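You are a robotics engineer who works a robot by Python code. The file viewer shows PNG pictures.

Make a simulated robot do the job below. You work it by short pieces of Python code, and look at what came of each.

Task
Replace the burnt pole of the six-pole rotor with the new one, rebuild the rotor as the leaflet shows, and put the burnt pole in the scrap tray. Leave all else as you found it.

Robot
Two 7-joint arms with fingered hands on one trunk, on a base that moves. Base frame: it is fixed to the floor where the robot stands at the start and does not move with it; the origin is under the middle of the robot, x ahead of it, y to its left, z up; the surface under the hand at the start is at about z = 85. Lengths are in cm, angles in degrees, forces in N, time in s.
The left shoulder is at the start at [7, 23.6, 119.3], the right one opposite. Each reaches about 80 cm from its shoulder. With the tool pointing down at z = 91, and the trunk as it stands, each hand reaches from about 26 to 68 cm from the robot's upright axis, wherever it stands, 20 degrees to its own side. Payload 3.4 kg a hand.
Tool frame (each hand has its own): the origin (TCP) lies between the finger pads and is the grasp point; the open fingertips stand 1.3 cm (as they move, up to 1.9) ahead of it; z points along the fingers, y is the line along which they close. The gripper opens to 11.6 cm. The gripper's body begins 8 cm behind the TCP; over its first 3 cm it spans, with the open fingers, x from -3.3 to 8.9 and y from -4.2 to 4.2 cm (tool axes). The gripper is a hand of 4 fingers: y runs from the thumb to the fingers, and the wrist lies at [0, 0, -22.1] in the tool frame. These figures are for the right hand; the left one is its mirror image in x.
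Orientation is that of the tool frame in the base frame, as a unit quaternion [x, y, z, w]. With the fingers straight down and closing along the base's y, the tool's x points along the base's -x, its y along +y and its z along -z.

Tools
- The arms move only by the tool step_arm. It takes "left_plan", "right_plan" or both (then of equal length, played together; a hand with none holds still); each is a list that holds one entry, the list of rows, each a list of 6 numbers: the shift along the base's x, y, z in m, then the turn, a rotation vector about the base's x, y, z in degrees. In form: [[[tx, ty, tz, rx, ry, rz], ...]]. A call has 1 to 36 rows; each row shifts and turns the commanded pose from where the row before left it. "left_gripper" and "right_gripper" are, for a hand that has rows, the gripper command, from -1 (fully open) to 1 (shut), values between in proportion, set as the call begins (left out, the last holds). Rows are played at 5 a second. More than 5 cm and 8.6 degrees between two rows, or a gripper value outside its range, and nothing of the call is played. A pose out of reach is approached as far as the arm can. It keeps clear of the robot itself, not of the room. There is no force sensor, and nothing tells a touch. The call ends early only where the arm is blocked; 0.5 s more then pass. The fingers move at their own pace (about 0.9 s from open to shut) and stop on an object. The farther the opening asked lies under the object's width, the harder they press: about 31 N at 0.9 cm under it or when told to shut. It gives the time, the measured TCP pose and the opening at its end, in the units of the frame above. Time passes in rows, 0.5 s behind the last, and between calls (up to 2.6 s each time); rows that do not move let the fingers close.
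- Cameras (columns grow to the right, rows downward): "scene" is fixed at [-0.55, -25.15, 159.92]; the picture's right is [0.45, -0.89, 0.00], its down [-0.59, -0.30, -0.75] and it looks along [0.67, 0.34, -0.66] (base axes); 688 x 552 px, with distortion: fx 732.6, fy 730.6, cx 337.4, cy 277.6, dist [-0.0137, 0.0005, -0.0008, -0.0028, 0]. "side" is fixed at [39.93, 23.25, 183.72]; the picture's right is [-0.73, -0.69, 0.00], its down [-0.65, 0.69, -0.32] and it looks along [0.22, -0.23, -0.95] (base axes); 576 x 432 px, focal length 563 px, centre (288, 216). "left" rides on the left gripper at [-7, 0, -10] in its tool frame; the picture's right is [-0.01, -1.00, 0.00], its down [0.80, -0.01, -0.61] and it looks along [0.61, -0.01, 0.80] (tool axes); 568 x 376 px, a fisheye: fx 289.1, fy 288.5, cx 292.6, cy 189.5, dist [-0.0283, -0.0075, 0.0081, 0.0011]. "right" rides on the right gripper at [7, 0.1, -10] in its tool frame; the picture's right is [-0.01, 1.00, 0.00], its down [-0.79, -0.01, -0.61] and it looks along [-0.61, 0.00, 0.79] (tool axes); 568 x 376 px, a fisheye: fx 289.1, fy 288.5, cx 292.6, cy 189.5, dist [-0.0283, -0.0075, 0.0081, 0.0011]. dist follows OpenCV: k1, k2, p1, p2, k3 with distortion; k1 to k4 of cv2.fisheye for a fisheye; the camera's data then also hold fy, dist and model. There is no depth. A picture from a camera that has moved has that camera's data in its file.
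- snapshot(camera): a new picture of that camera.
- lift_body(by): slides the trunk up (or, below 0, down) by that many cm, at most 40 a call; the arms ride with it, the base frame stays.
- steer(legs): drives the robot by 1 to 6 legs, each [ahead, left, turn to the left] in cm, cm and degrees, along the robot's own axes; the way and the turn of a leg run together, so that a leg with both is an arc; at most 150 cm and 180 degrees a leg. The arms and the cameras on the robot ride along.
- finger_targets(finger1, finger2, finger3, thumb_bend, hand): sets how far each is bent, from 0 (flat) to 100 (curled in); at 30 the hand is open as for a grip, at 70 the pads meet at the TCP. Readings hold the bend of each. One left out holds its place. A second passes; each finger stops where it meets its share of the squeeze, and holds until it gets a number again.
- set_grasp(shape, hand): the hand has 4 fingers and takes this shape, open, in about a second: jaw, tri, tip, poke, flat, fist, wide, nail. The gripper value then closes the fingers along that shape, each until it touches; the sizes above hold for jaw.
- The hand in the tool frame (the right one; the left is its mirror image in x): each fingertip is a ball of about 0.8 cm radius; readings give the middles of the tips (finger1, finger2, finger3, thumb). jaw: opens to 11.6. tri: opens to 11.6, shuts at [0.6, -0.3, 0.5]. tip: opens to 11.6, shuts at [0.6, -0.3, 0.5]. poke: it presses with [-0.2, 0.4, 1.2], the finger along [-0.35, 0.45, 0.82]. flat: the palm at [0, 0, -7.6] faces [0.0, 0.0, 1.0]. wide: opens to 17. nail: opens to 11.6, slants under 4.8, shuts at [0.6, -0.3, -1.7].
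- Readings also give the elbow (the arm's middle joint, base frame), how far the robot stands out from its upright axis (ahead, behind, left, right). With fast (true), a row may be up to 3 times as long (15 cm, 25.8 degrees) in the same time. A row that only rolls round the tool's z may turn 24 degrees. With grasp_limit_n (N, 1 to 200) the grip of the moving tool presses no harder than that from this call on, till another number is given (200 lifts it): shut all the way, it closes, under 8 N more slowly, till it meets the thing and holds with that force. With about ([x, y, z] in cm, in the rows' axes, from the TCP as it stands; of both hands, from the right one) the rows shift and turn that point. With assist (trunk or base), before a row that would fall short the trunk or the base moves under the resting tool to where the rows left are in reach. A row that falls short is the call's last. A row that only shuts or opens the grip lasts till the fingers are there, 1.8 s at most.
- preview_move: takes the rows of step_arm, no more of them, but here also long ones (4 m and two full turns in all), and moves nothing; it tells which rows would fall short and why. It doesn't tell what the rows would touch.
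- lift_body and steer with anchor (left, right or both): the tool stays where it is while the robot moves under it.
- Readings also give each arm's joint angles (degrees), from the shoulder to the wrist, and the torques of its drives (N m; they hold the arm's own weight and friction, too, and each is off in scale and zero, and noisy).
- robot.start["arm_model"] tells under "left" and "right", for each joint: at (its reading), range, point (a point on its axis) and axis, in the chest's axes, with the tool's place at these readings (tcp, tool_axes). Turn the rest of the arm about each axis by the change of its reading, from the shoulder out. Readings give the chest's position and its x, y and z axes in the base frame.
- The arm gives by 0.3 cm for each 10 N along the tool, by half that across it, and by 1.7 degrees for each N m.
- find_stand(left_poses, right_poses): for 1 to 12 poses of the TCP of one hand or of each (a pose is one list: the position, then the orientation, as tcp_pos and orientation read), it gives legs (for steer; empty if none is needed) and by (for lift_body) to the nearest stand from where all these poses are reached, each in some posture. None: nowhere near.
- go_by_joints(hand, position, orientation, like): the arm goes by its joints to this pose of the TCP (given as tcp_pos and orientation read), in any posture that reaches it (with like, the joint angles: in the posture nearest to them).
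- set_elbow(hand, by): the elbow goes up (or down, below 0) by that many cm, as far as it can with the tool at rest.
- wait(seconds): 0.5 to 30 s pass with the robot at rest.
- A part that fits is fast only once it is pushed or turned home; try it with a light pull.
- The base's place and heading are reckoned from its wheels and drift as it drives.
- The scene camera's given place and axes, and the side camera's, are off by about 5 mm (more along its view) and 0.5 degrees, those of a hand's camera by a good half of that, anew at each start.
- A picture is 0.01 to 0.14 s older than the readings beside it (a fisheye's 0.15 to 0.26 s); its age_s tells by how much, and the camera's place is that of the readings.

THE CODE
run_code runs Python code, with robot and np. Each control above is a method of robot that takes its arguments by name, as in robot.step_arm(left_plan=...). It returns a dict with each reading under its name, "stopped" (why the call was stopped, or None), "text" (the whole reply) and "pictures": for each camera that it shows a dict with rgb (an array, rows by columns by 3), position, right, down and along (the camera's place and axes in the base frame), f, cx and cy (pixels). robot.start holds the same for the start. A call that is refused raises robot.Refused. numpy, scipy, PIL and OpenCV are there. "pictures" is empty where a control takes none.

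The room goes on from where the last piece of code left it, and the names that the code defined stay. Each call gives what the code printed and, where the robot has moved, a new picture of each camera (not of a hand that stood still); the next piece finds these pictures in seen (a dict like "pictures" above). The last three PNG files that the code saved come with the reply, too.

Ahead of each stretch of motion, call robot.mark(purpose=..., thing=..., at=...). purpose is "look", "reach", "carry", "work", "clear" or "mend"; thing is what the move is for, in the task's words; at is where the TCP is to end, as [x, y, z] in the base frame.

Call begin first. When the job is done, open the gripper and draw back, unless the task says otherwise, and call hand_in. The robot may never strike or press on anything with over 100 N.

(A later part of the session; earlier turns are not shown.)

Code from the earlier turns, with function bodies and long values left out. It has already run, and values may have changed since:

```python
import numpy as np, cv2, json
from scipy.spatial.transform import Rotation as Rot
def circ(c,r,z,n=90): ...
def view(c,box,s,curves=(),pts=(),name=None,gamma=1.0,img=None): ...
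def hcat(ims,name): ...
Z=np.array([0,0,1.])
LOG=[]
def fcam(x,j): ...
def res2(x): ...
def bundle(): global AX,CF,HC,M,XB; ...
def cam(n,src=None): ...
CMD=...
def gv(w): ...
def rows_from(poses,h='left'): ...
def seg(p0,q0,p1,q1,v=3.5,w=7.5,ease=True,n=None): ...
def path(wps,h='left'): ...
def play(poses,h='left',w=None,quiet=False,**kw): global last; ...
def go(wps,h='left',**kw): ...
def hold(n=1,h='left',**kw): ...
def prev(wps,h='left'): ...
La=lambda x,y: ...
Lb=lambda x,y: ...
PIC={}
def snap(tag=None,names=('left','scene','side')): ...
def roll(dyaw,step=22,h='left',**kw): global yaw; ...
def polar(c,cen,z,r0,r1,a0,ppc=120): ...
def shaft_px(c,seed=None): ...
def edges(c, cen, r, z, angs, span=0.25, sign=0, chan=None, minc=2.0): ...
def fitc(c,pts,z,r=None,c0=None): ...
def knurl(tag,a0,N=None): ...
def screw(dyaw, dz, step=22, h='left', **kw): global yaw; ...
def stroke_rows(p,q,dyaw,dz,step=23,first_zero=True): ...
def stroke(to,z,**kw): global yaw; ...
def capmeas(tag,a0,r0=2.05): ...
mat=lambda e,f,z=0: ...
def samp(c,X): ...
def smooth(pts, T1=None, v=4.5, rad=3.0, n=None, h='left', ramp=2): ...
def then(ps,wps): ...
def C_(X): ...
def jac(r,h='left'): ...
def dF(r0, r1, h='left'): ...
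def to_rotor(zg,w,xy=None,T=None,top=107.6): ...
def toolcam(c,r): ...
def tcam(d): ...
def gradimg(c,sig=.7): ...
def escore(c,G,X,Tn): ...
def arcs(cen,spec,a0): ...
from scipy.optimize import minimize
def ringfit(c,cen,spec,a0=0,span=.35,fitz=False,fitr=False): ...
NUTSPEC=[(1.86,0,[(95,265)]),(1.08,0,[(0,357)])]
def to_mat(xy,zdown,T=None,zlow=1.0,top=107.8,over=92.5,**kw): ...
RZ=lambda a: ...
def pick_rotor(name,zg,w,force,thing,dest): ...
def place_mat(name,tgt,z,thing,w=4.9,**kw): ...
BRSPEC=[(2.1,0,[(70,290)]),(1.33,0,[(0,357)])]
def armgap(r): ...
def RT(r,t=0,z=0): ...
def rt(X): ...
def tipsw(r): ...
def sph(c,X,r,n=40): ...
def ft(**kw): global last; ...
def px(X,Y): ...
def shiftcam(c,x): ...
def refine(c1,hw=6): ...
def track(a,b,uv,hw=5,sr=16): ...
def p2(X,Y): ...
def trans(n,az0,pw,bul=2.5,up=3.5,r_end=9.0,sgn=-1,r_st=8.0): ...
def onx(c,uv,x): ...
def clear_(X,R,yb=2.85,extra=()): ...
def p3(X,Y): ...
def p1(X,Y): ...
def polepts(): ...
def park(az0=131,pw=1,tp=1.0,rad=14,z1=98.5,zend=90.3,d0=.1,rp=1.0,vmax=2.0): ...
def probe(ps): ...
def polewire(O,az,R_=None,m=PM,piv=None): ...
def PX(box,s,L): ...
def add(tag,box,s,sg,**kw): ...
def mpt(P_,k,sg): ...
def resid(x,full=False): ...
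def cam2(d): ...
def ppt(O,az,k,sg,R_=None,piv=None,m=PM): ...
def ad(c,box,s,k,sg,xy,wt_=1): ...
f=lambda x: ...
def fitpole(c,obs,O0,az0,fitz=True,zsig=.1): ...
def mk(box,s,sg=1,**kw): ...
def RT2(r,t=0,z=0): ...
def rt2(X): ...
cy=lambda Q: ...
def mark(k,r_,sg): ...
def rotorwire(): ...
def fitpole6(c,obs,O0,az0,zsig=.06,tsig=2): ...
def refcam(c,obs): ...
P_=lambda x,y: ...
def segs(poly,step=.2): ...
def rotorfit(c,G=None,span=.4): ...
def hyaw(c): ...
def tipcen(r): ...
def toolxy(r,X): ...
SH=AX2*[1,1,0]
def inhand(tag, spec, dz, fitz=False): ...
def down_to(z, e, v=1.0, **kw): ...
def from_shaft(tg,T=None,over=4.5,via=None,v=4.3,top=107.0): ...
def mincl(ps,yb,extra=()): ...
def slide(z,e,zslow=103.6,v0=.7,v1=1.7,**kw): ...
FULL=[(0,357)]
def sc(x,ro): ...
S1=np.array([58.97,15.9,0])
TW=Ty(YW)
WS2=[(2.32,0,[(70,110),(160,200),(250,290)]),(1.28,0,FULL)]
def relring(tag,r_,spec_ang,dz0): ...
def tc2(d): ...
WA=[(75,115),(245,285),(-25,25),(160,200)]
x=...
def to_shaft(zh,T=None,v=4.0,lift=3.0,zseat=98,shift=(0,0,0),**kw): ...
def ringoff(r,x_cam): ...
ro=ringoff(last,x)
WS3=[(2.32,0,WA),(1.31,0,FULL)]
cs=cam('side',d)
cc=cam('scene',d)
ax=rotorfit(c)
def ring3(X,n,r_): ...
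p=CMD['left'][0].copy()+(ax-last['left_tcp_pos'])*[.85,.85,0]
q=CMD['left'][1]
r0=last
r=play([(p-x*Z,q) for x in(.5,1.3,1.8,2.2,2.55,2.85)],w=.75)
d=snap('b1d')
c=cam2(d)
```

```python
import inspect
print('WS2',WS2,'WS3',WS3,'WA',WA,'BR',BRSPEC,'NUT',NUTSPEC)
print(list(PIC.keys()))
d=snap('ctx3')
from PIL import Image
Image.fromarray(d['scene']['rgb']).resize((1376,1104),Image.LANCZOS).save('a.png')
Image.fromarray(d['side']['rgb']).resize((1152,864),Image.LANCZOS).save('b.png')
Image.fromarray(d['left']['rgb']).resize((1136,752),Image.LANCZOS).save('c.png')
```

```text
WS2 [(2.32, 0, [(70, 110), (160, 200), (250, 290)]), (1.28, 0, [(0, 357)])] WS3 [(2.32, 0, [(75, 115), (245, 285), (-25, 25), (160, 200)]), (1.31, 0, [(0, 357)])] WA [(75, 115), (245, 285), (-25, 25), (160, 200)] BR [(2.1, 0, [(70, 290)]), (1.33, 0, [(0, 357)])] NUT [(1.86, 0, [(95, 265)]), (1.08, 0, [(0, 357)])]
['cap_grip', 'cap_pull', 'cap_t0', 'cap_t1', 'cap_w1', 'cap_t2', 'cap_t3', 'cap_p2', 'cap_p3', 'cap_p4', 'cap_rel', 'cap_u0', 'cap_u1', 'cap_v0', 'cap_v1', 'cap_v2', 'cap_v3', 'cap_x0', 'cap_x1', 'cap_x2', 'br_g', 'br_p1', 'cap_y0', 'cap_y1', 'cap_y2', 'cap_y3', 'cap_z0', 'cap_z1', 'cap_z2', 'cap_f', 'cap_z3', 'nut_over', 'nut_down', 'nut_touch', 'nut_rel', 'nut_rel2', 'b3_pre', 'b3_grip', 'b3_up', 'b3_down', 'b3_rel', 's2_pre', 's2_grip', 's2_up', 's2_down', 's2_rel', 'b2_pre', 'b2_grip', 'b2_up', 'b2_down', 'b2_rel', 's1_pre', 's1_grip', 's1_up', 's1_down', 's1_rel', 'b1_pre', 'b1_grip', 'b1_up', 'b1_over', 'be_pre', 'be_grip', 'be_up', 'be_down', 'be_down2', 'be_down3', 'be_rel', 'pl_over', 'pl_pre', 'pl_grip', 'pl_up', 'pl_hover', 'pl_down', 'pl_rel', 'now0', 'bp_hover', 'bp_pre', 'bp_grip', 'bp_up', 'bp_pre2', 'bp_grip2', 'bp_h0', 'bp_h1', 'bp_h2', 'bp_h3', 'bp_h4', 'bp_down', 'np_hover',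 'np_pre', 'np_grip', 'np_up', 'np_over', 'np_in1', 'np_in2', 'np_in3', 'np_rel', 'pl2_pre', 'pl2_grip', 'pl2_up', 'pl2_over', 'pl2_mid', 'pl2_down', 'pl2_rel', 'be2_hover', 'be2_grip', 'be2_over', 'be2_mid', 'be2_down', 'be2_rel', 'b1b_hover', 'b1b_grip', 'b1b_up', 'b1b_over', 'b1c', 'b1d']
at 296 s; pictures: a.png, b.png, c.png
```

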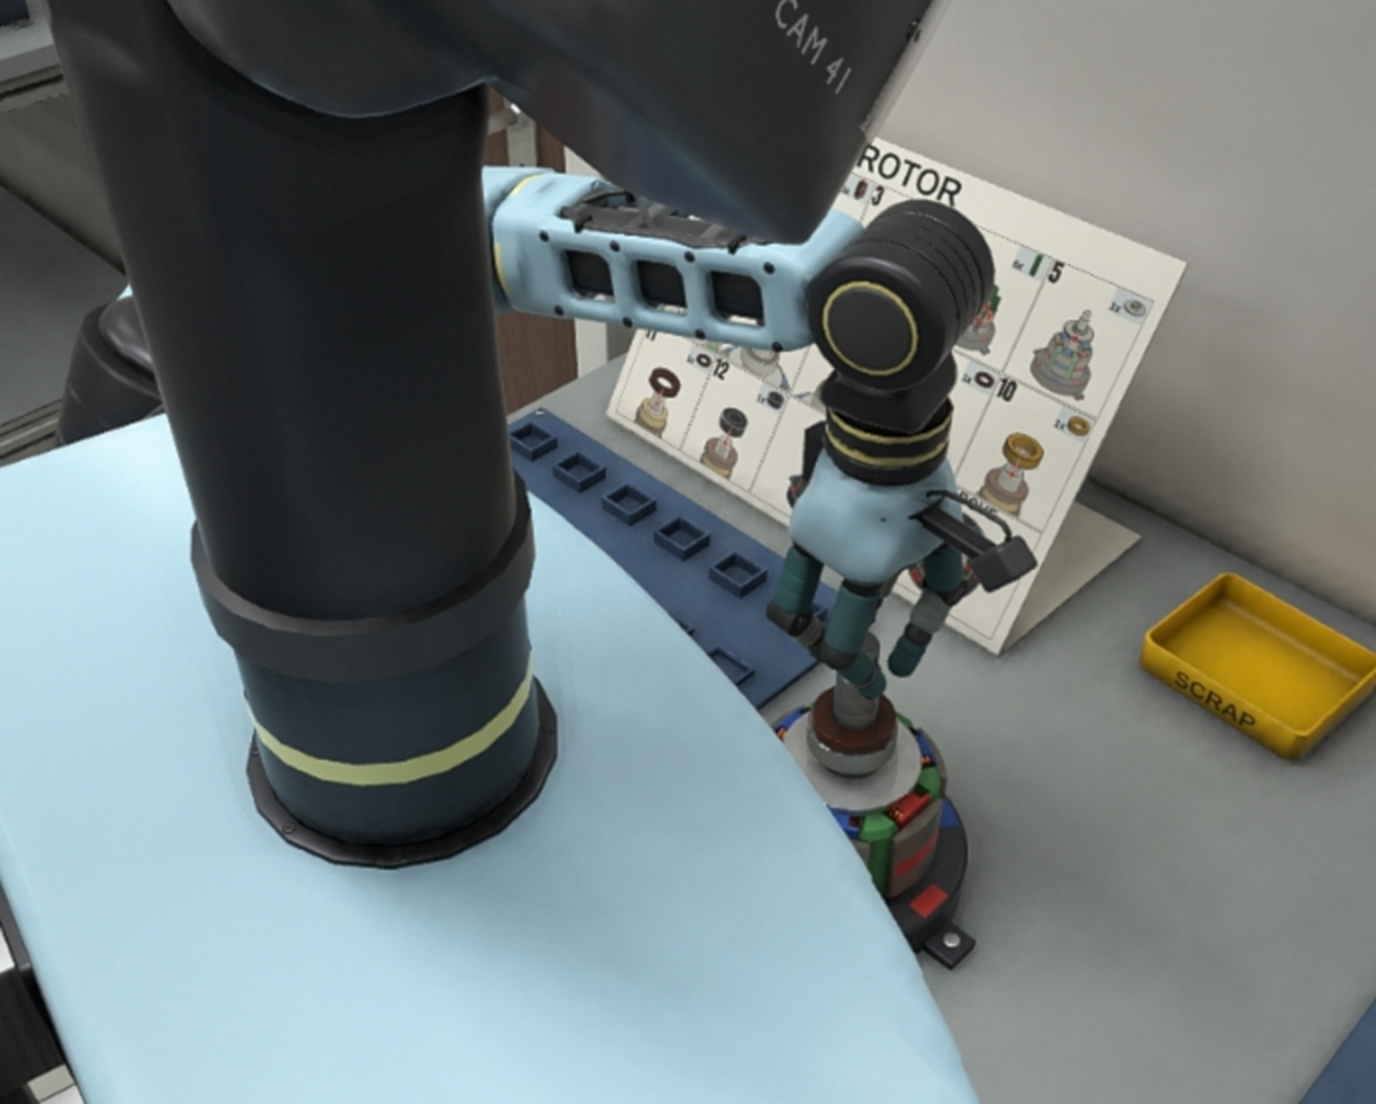

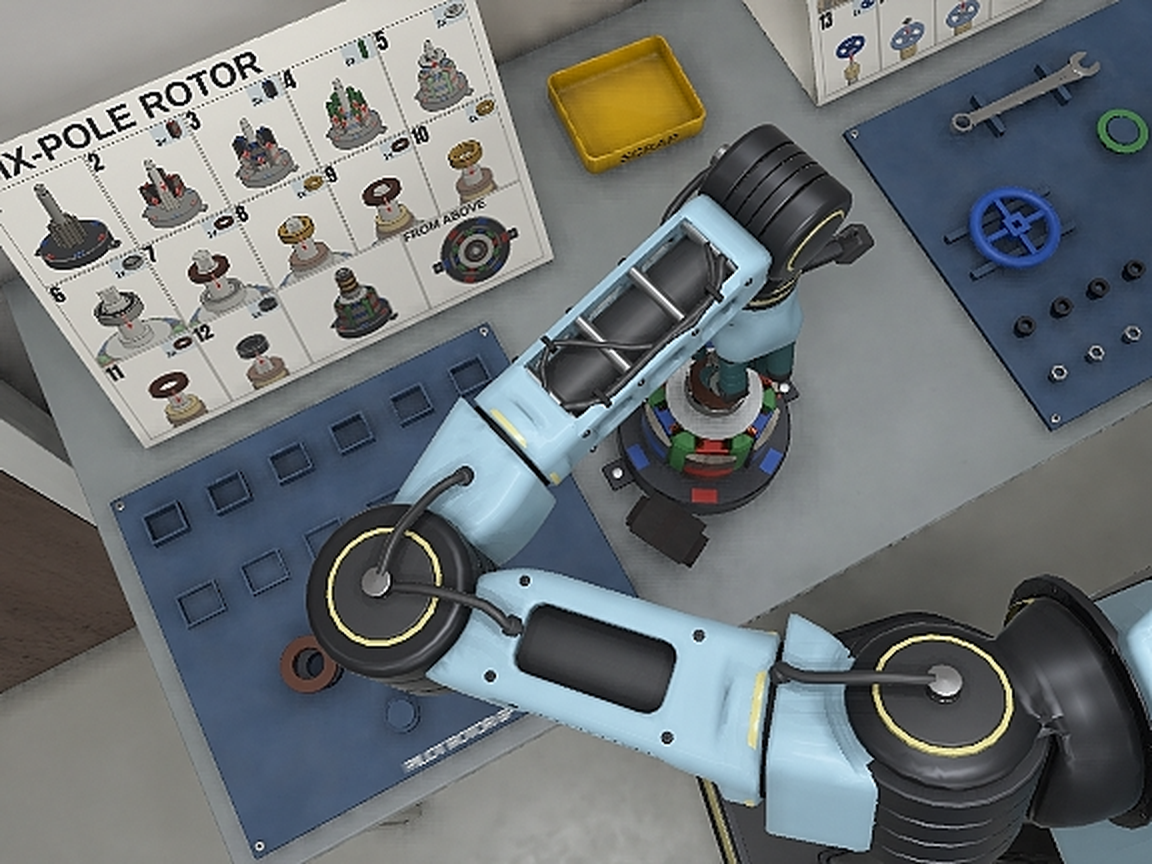

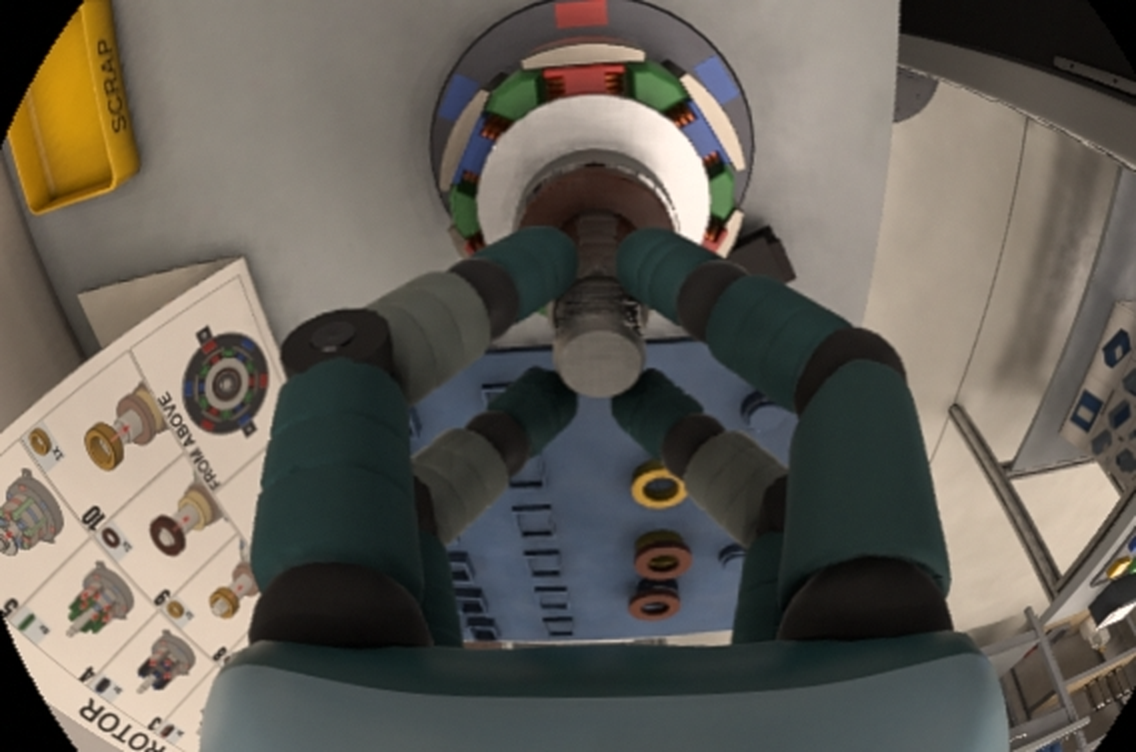

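```python
for i,L in enumerate(LOG[-22:]):
    r=L[3];print(len(LOG)-22+i,r['time'],np.round(L[1],2),r['left_tcp_pos'],r['left_gripper_width'],np.array(r['left_fingertips'])[:,1])
ps=from_shaft(S1+89.4*Z,T=TW,over=3.0)
print(len(ps));print(np.array([p for p,q in ps]).round(1))
print(mincl(ps,2.85))
t=robot.preview_move(left_plan=[rows_from(ps+[(ps[-1][0]-2.1*Z,ps[-1][1])],'left')])['text'];print(t)
```

```text
122 257.1 [59.59 38.5  87.87] [59.6, 38.47, 88.38] 1.44 [ 1.17  1.34 -1.21 -1.02]
123 258.1 [59.59 38.5  89.37] [59.76, 38.51, 89.77] 1.33 [ 1.17  1.34 -1.21 -0.96]
124 259.0 [59.59 38.5  87.95] [59.63, 38.44, 88.4] 1.32 [ 1.17  1.34 -1.21 -0.79]
125 259.8 [59.59 38.5  87.49] [59.76, 38.54, 87.81] 2.92 [ 2.2   2.18 -2.11 -2.32]
126 261.2 [59.59 38.5  87.49] [59.68, 38.45, 87.87] 1.8 [ 1.44  1.46 -1.44 -1.6 ]
127 266.0 [ 54.44  -8.04 106.9 ] [54.48, -8.05, 107.3] 1.78 [ 1.4   1.46 -1.44 -1.56]
128 267.7 [ 54.39  -8.12 103.3 ] [54.46, -8.24, 103.62] 1.78 [ 1.4   1.46 -1.44 -1.56]
129 269.3 [54.39 -8.12 96.8 ] [54.46, -8.16, 97.2] 1.78 [ 1.4   1.46 -1.44 -1.56]
130 270.5 [54.39 -8.12 96.8 ] [54.44, -8.17, 97.23] 4.95 [ 3.24  3.27 -3.32 -3.31]
131 273.3 [ 44.04 -22.99  91.1 ] [44.05, -23.38, 91.52] 4.94 [ 3.24  3.27 -3.32 -3.31]
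132 274.5 [ 44.03 -22.75  86.3 ] [43.94, -22.87, 86.56] 4.94 [ 3.24  3.27 -3.32 -3.31]
133 276.2 [ 44.03 -22.75  86.3 ] [43.95, -22.88, 86.55] 3.55 [ 2.46  2.61 -2.5  -2.38]
134 278.9 [ 54.43  -8.03 106.7 ] [54.55, -8.11, 107.08] 3.47 [ 2.46  2.57 -2.5  -2.25]
135 280.2 [ 54.54  -7.73 105.3 ] [54.66, -7.79, 105.7] 3.48 [ 2.46  2.57 -2.5  -2.29]
136 282.7 [54.36 -7.86 98.02] [54.43, -7.9, 98.32] 3.48 [ 2.46  2.57 -2.5  -2.29]
137 284.1 [54.36 -7.86 98.02] [54.4, -7.89, 98.34] 4.46 [ 3.01  2.92 -2.97 -3.19]
138 288.0 [57.16 11.68 88.5 ] [57.22, 11.73, 88.77] 3.49 [ 2.6   2.66 -2.63 -2.59]
139 288.8 [57.16 11.71 87.46] [57.22, 11.74, 87.99] 3.49 [ 2.6   2.66 -2.63 -2.59]
140 290.2 [57.16 11.71 87.46] [57.22, 11.74, 88.03] 1.66 [ 1.96  2.06 -1.65 -1.56]
141 291.1 [57.16 11.71 88.86] [57.14, 11.68, 89.3] 1.61 [ 1.83  2.06 -1.65 -1.48]
142 294.2 [ 54.24  -7.98 106.58] [54.28, -8.02, 106.92] 0.19 [ 0.9   0.89 -0.84 -0.7 ]
143 295.9 [ 54.49  -8.06 103.73] [54.61, -8.05, 104.07] 0.77 [ 1.2   1.18 -1.2  -1.15]
11
[[ 54.5  -8.1 105. ]
 [ 54.7  -7.1 107.2]
 [ 55.3  -3.3 106.7]
 [ 56.    0.3 105.3]
 [ 56.6   3.3 103. ]
 [ 57.1   6.2 100.4]
 [ 57.6   9.1  97.9]
 [ 58.2  12.1  95.4]
 [ 58.6  14.8  92.6]
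 [ 58.8  15.9  90.3]
 [ 58.9  16.   89. ]]
{'shaft': [1.3, 1.5, 1.8, 4.5, 6.2, 5.3, 6.3, 8.8, 11.5, 12.6, 12.7], 'body': [8.4, 10.5, 10.0, 8.7, 7.2, 7.4, 9.1, 9.7, 9.5, 9.2, 8.8]}
every row is in reach
left fingertips at the last pose, as now bent (base frame): [[59.2, 13.7, 86.8], [60.7, 17.2, 86.8], [58.5, 18.2, 86.9], [57.0, 14.7, 86.8]]
at 296 s; pictures: scene, side
```

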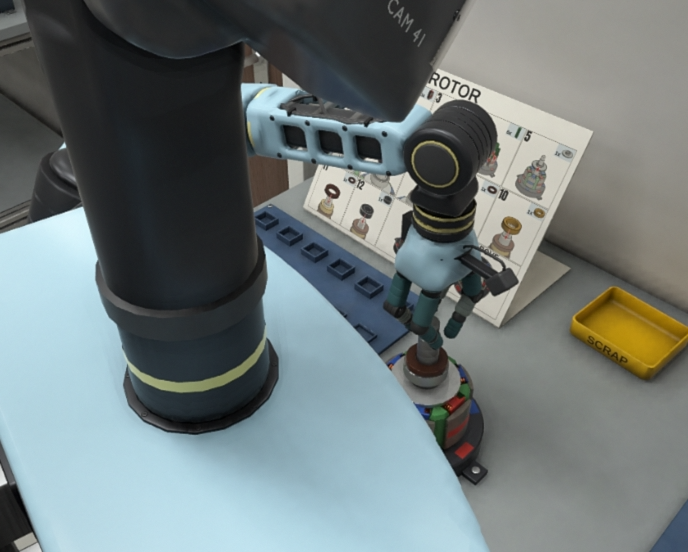

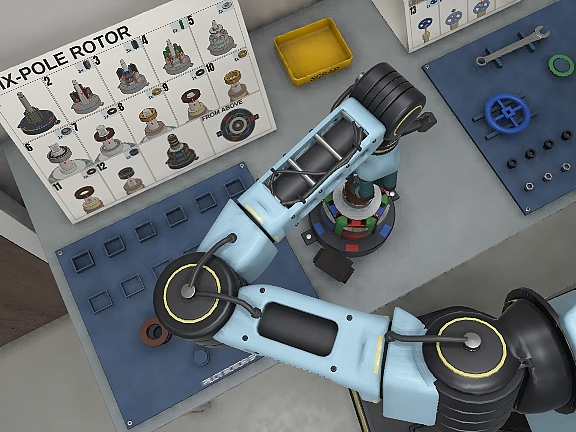

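```python
robot.mark(purpose='reach',thing='first brass spacer',at=[58.97,15.9,87.4])
r=play(ps,w=3.8)
d=snap('s1b_hover');c=cam2(d);tcp=np.array(last['left_tcp_pos'])
cc=ringfit(c,S1+87.07*Z,[(2.05,0,WA),(1.31,0,[(0,357)])],hyaw(c),span=.6,fitz=False)
print('ring',cc.round(2),'tcp',tcp,'off',tcp-CMD['left'][0])
view(c,(195,40,405,260),4.6,gamma=.7,name='a.png',curves=[circ(cc,2.05,87.07),circ(cc,1.31,87.07),circ(cc,2.05,85.88)])
```

```text
#144 cmd [58.87 16.   88.98] err [-0.12 -0.02  0.39] [-0.06  0.1  -0.26]
t 299.1 stop None pos [58.75, 15.98, 89.37] ori [0.835, 0.55, -0.001, 0.0] w 3.75
  tips [[-1.81, 2.62, 0.48], [1.89, 2.67, 0.49], [1.82, -2.73, 0.36], [-1.96, -2.68, 0.54]] bend [57.0, 57.0, 57.0, 57.0]
  q [47.1, 99.0, -84.3, 119.6, 75.8, -55.0, 31.9] tau [6.09, 4.12, 6.77, 1.12, 0.34, -0.02, 0.12] chest [11.87, -6.98, 128.28] base [11.69, -6.7, -29.6]
ring [59.13 15.96 87.07] tcp [58.75 15.98 89.37] off [-0.12 -0.02  0.39]
at 299 s; pictures: scene, left, side, a.png
```

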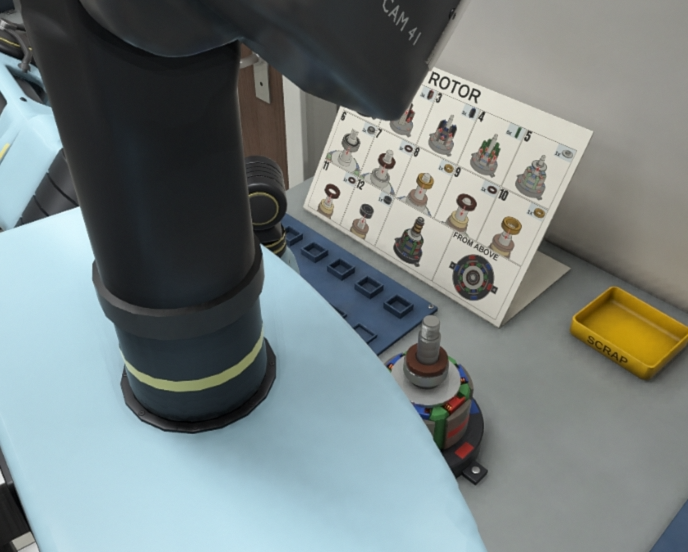

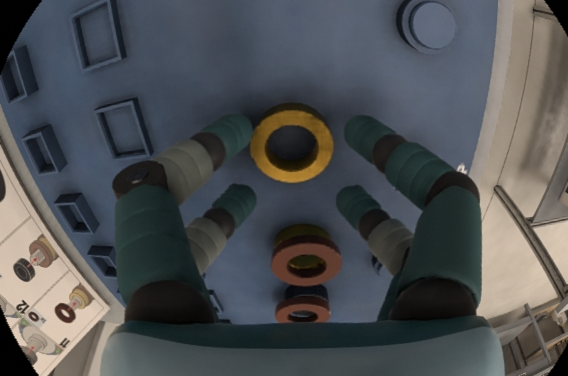

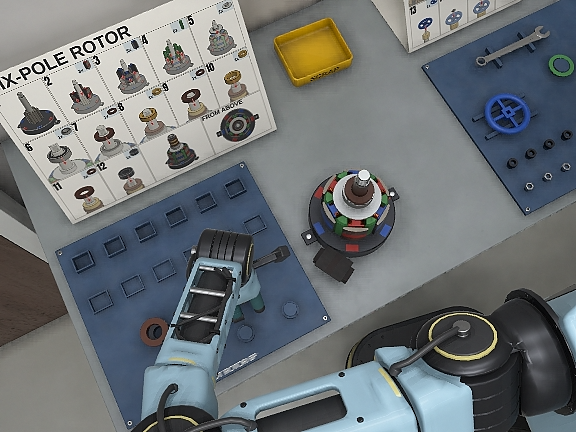

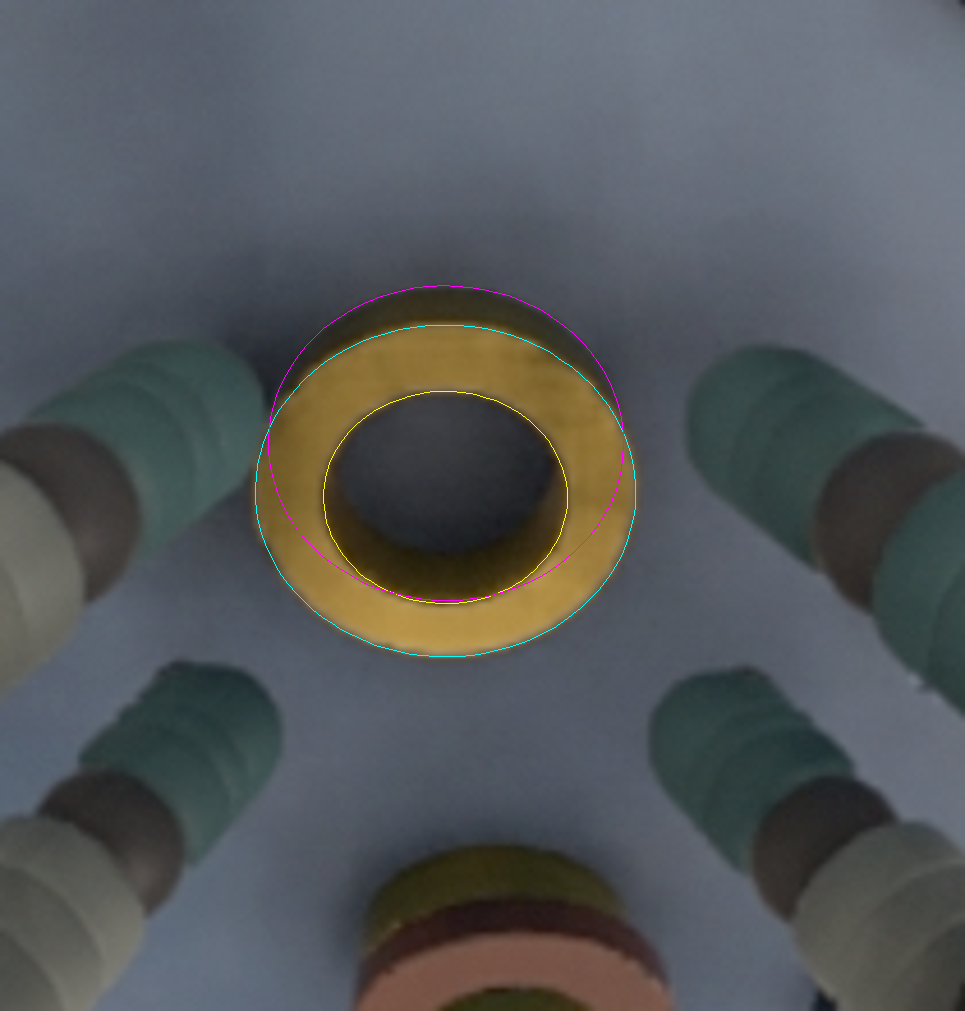

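```python
e=(cc-tcp)*[1,1,0]*.75
r0=last;p=CMD['left'][0];q=CMD['left'][1]
dz=87.36-tcp[2]
r=play([(p+e+dz*t*Z,q) for t in (.3,.75,1.)]);print('dF',dF(r0,r))
d=snap('s1b_pre');x,c=relring('s1b_pre',2.05,WA,.3);print('rel',x.round(2))
```

```text
#145 cmd [59.15 15.98 86.97] err [-0.05 -0.1   0.35] [-0.06  0.1  -0.26]
t 300.2 stop None pos [59.1, 15.88, 87.32] ori [0.835, 0.55, -0.001, 0.0] w 3.75
  tips [[-1.81, 2.62, 0.48], [1.89, 2.67, 0.49], [1.82, -2.73, 0.36], [-1.96, -2.68, 0.54]] bend [57.0, 57.0, 57.0, 57.0]
  q [45.7, 95.9, -85.4, 116.3, 74.3, -53.0, 32.4] tau [5.42, 4.49, 5.5, 1.0, 0.28, 0.21, 0.13] chest [11.88, -6.98, 128.28] base [11.69, -6.7, -29.6]
dF [ 0.8  0.2 -4.1]
rel [-0.05 -0.23 -0.37]
at 300 s; pictures: scene, left, side
```

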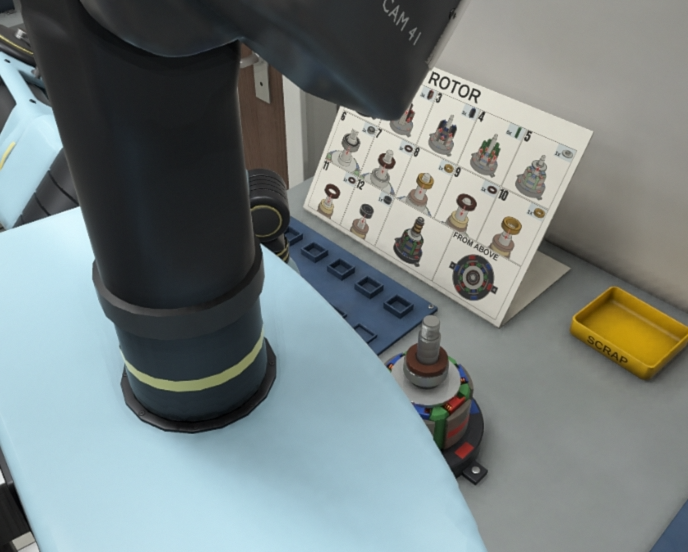

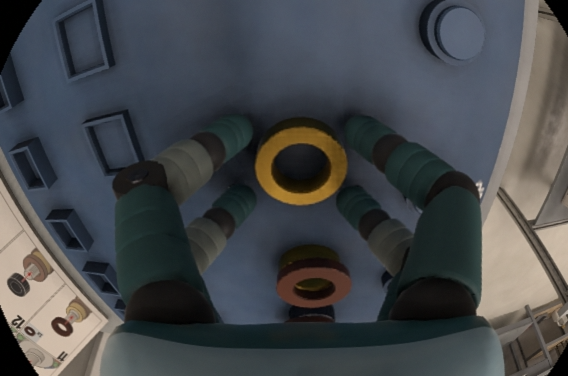

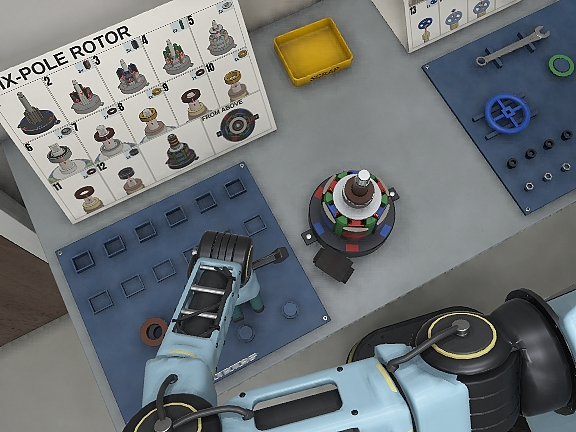

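```python
r=hold(1,w=0,grasp_limit_n=10)
print(tipcen(r).round(2))
d=snap('s1b_grip');x,c=relring('s1b_grip',2.05,[(75,115),(245,285),(-25,25),(160,200)],-.25);print('rel',x.round(2))
view(c,(195,60,405,260),4.6,gamma=.7,name='a.png',curves=[circ(x,2.05,x[2]),circ(x,1.31,x[2])])
for L in LOG:
    pass
x0,c0=relring('s1_grip',2.05,WA,-.3);print('orig',x0.round(2))
```

```text
#146 cmd [59.15 15.98 86.97] err [-0.04 -0.1   0.32] [-0.06  0.1  -0.26]
t 301.2 stop None pos [59.11, 15.88, 87.29] ori [0.835, 0.55, -0.001, 0.0] w 2.38
  tips [[-1.85, 1.78, 0.39], [1.97, 1.88, 0.54], [1.95, -2.03, 0.48], [-1.91, -1.79, 0.44]] bend [64.0, 62.0, 62.0, 62.0]
  q [45.7, 95.9, -85.4, 116.3, 74.3, -53.0, 32.5] tau [5.8, 4.49, 6.01, 1.39, 0.35, 0.19, 0.12] chest [11.89, -6.98, 128.28] base [11.69, -6.7, -29.6]
[ 0.08 -0.04  2.67]
rel [-0.02 -0.08 -0.24]
orig [ 0.01 -0.09 -0.39]
at 301 s; pictures: scene, left, side, a.png
```

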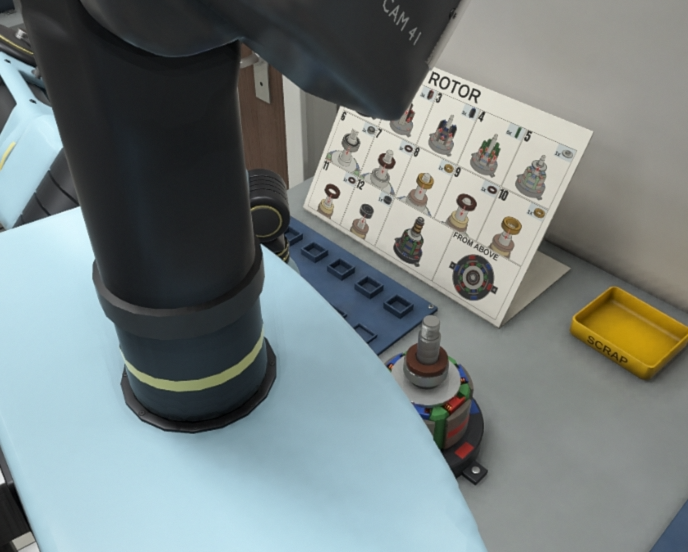

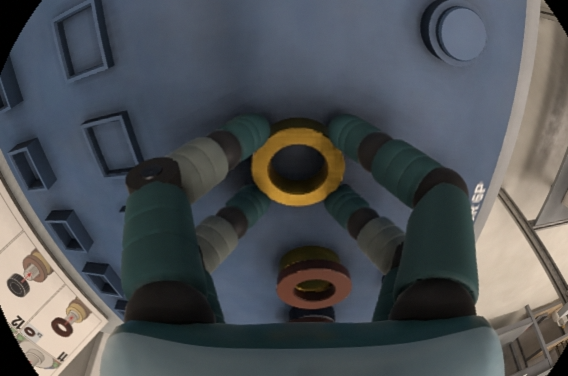

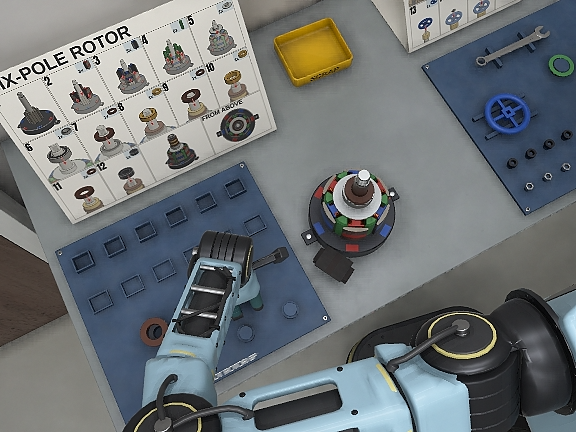

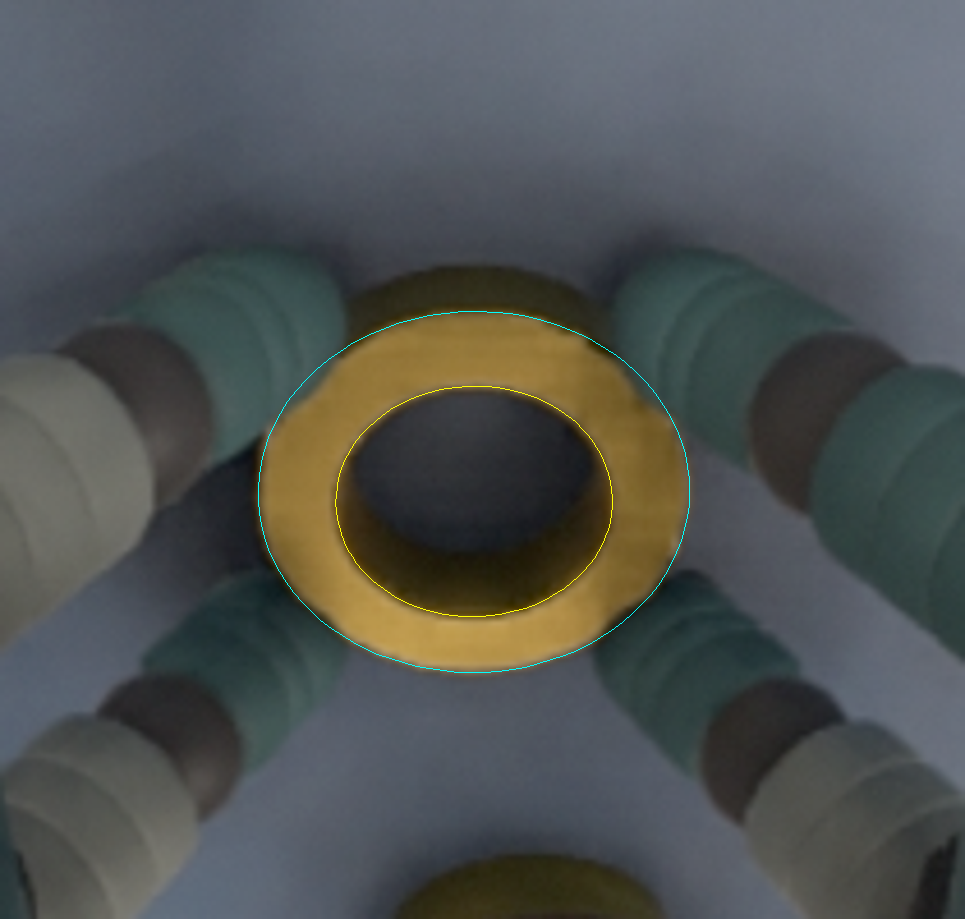

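```python
robot.mark(purpose='carry',thing='first brass spacer',at=[54.49,-8.09,100.65])
sh=-ringoff(last,x)
print(sh)
r=to_shaft(106.8,zseat=100.5,shift=sh)
d=snap('s1b_over')
BS2=[(2.05,0,WA),(1.31,0,[(0,357)])]
e=inhand('s1b_over',BS2,-.24,fitz=True)
```

```text
[ 0.04234624 -0.06778887 -0.        ]
#147 cmd [ 54.43  -8.06 106.38] err [-0.06 -0.08  0.31] [-0.13 -0.22 -0.1 ]
t 305.2 stop None pos [54.37, -8.14, 106.69] ori [0.834, 0.551, 0.001, 0.002] w 2.29
  tips [[-1.91, 1.56, 0.45], [1.96, 1.88, 0.48], [1.92, -2.07, 0.29], [-1.86, -1.7, 0.41]] bend [64.0, 63.0, 62.0, 62.0]
  q [67.6, 59.5, -64.8, 127.9, 84.2, -101.0, 71.9] tau [11.76, 1.01, 7.14, 1.47, 0.34, 0.23, 0.09] chest [12.08, -6.83, 128.45] base [11.69, -6.7, -29.6]
axis [54.44 -8.13  0.  ] ring(cam) [ 54.39  -8.19 106.51] ring(tips) [ 54.36  -7.96 106.19] top dz -0.18
shift needed [ 0.06 -0.03 -0.  ]
at 305 s; pictures: scene, left, side, a.png
```

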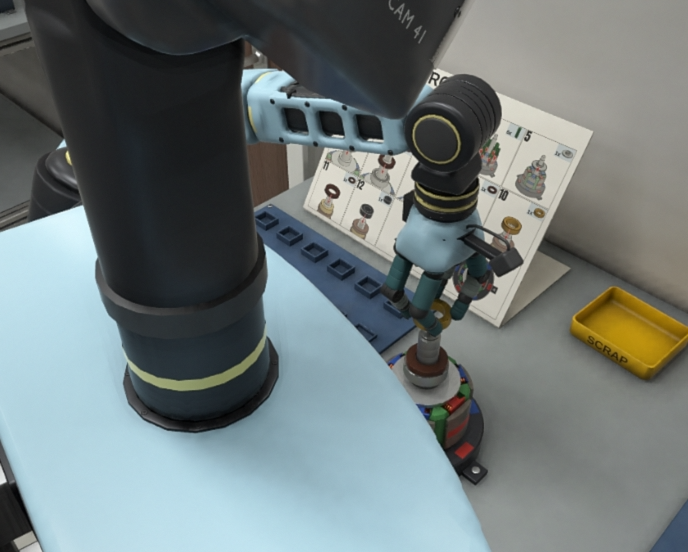

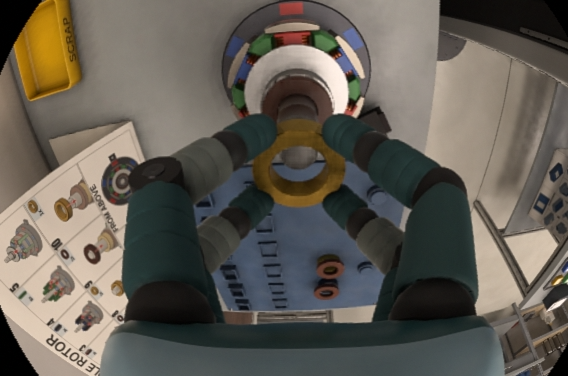

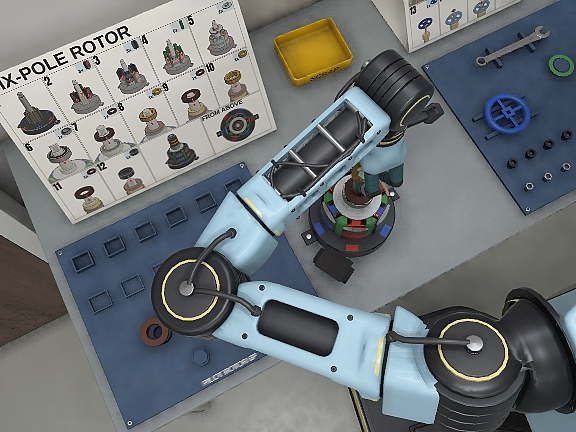

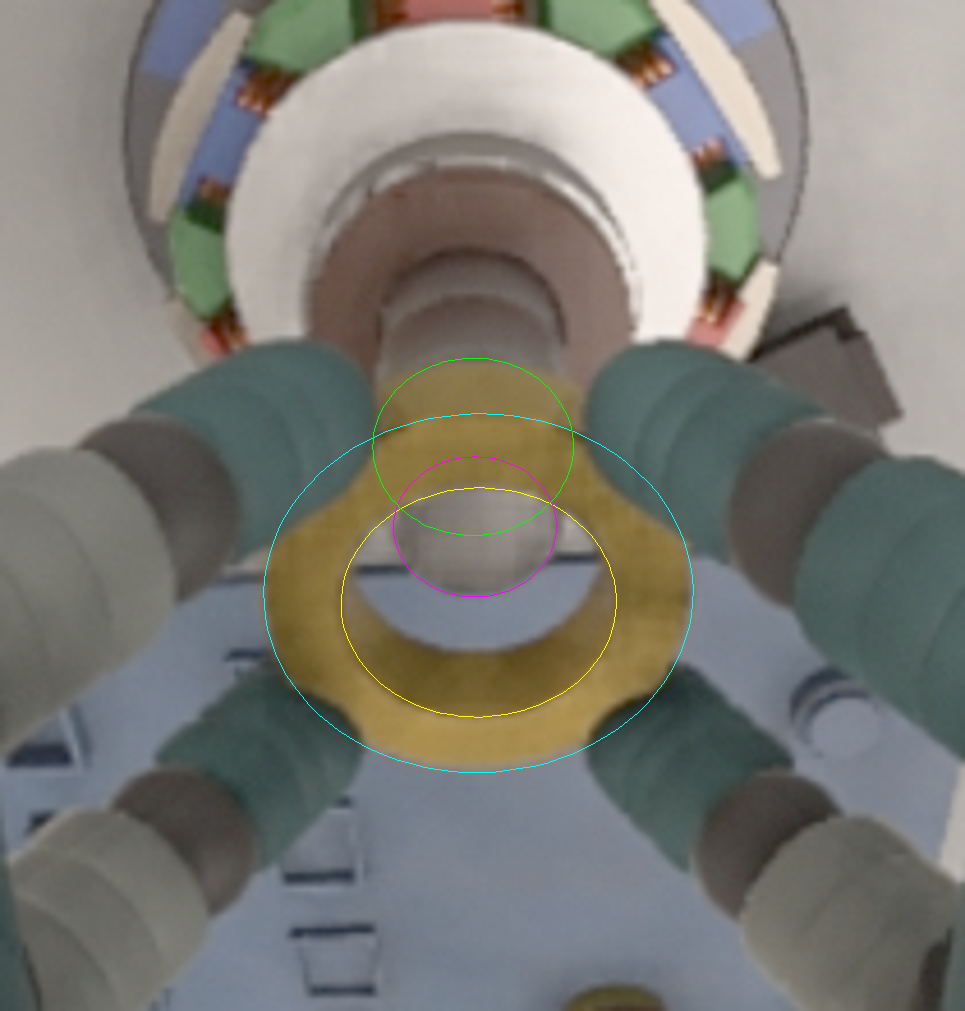

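```python
def ringpose(c,cen,spec,a0,tilt=True,zr=(-.7,.3)):
    G=gradimg(c);cen=np.array(cen,float);X0,T0_=arcs(np.zeros(3),spec,a0)
    def tr(x):
        R=Rot.from_rotvec(np.radians([x[3]*20,x[4]*20,0])).as_matrix() if tilt else np.eye(3);return cen+x[:3],R
    def f(x):
        p,R=tr(x);return -escore(c,G,X0@R.T+p,T0_@R.T).mean()
    cand=sorted((f(np.array([x,y,z,0,0])),x,y,z) for x in np.arange(-.4,.41,.08) for y in np.arange(-.4,.41,.08) for z in np.arange(zr[0],zr[1],.1))[:6]
    res=[]
    for b in cand:
        x0=np.r_[b[1:],0,0];s=minimize(f,x0,method='Nelder-Mead',options=dict(initial_simplex=np.vstack([x0,x0+np.diag([.05,.05,.05,.15,.15])]),xatol=2e-3,fatol=1e-5,maxfev=1500));res.append((s.fun,s.x))
    res.sort(key=lambda t:t[0])
    for s in res[:3]:print('  %.2f'%s[0],(cen+s[1][:3]).round(2),(s[1][3:]*20).round(1))
    return tr(res[0][1])
d=snap('s1b_over2');c=cam2(d);tcp=np.array(last['left_tcp_pos'])
spec=[(2.05,0,[(75,110),(250,285),(160,200)]),(1.31,0,[(0,357)]),(1.31,-1.19,[(135,225)])]
p_,R_=ringpose(c,tcp-.3*Z,spec,hyaw(c))
ax=rotorfit(c);print('ax',ax.round(2),'bottom centre',(p_-1.19*R_[:,2]).round(2),'tcp',tcp)
cv=[circ([0,0],r_,z_)@R_.T+p_ for r_,z_ in [(2.05,0),(1.31,0),(1.31,-1.19),(2.05,-1.19)]]
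i1=view(c,(235,105,365,220),6,gamma=.6,curves=cv+[circ(ax,.86,104.87)]);i2=view(c,(235,105,365,220),6,gamma=.6);hcat([i1,i2],'a.png')
cs=cam('scene',d);view(cs,(390,280,475,380),10,name='b.png',curves=cv+[circ(SH,.86,104.87)])
print(robot.preview_move(left_plan=[[[0,0,0,0,0,0]]])['text'])
```

```text
-0.54 [ 54.42  -8.12 106.4 ] [ 1.4 -1.1]
  -0.54 [ 54.42  -8.12 106.4 ] [ 1.4 -1.2]
  -0.54 [ 54.42  -8.12 106.39] [ 1.4 -1.1]
ax [54.44 -8.13  0.  ] bottom centre [ 54.45  -8.09 105.21] tcp [ 54.37  -8.14 106.69]
every row is in reach
left fingertips at the last pose, as now bent (base frame): [[55.2, -10.5, 106.4], [56.9, -7.1, 106.4], [53.3, -5.6, 106.4], [52.1, -9.2, 106.4]]
at 305 s; pictures: scene, side, a.png, b.png
```

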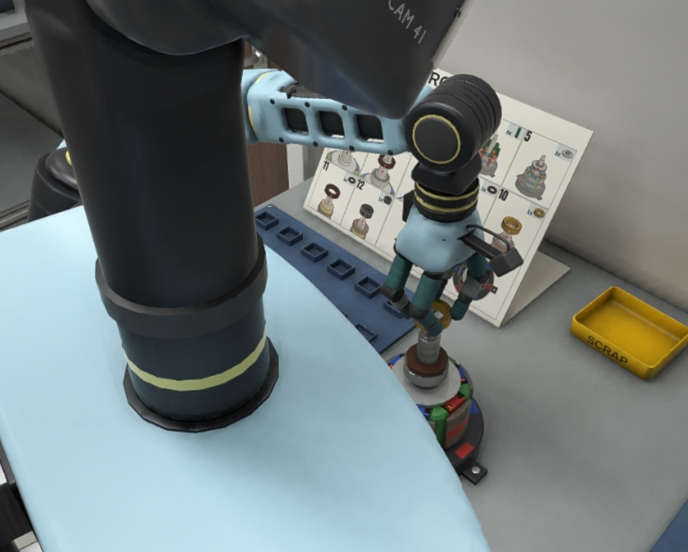

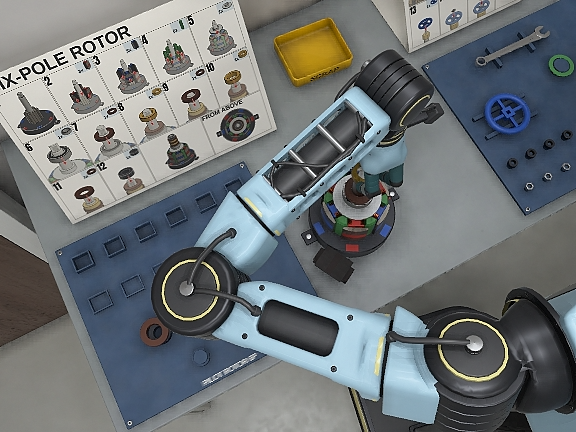

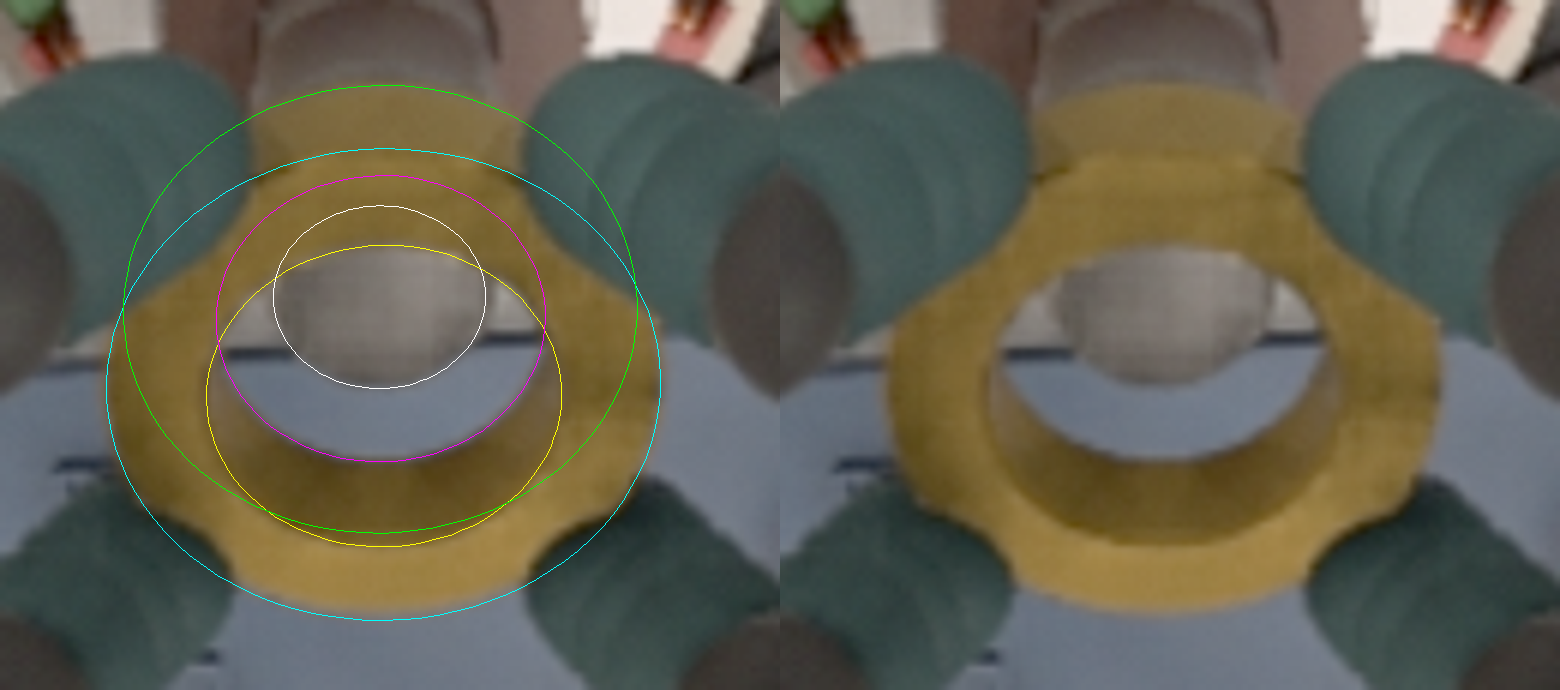

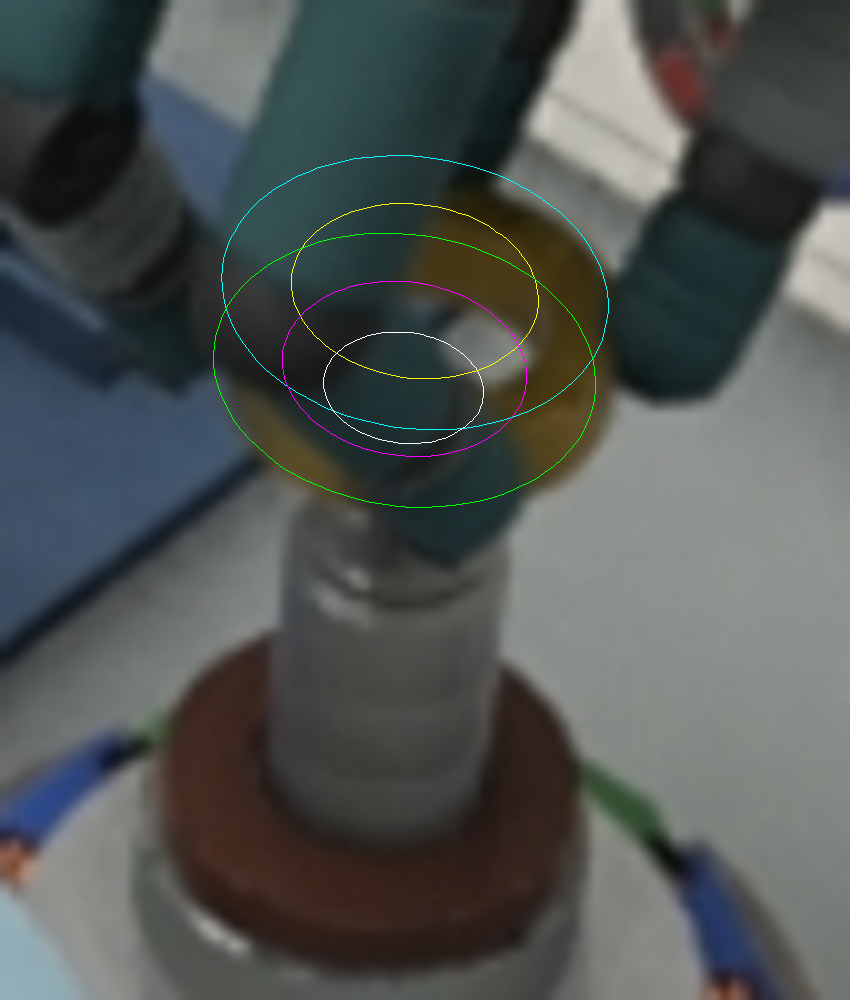

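```python
r=slide(100.72,np.array([.01,-.02,0]),zslow=103.9)
d=snap('s1b_down');c=cam2(d);tcp=np.array(last['left_tcp_pos'])
p_,R_=ringpose(c,tcp-.3*Z,[(2.05,0,[(75,110),(250,285),(-15,15)]),(1.31,0,[(-60,60)])],hyaw(c))
cv=[circ([0,0],r_,z_)@R_.T+p_ for r_,z_ in [(2.05,0),(1.31,0),(2.05,-1.19)]]
i1=view(c,(235,75,365,220),6,gamma=.6,curves=cv);i2=view(c,(235,75,365,220),6,gamma=.6);hcat([i1,i2],'a.png')
cs=cam('scene',d);view(cs,(390,300,475,400),10,name='b.png')
```

```text
#148 cmd [ 54.44  -8.08 100.41] err [0.02 0.05 0.32] [-0.13 -0.22 -0.1 ]
t 307.5 stop None pos [54.46, -8.03, 100.73] ori [0.834, 0.551, 0.001, 0.002] w 2.29
  tips [[-1.91, 1.56, 0.45], [1.96, 1.88, 0.48], [1.92, -2.07, 0.29], [-1.86, -1.7, 0.41]] bend [64.0, 63.0, 62.0, 62.0]
  q [60.7, 59.9, -69.5, 126.6, 75.2, -94.0, 70.1] tau [12.31, 1.12, 7.7, 2.68, 0.42, 0.1, 0.12] chest [12.08, -6.82, 128.45] base [11.69, -6.7, -29.6]
rows 9 dF [-0.8  0.7  3.2]
  -0.44 [ 54.47  -8.07 100.44] [-0.   2.2]
  -0.44 [ 54.47  -8.06 100.43] [0.1 2.1]
  -0.44 [ 54.47  -8.06 100.43] [0.1 2.1]
at 308 s; pictures: scene, left, side, a.png, b.png
```

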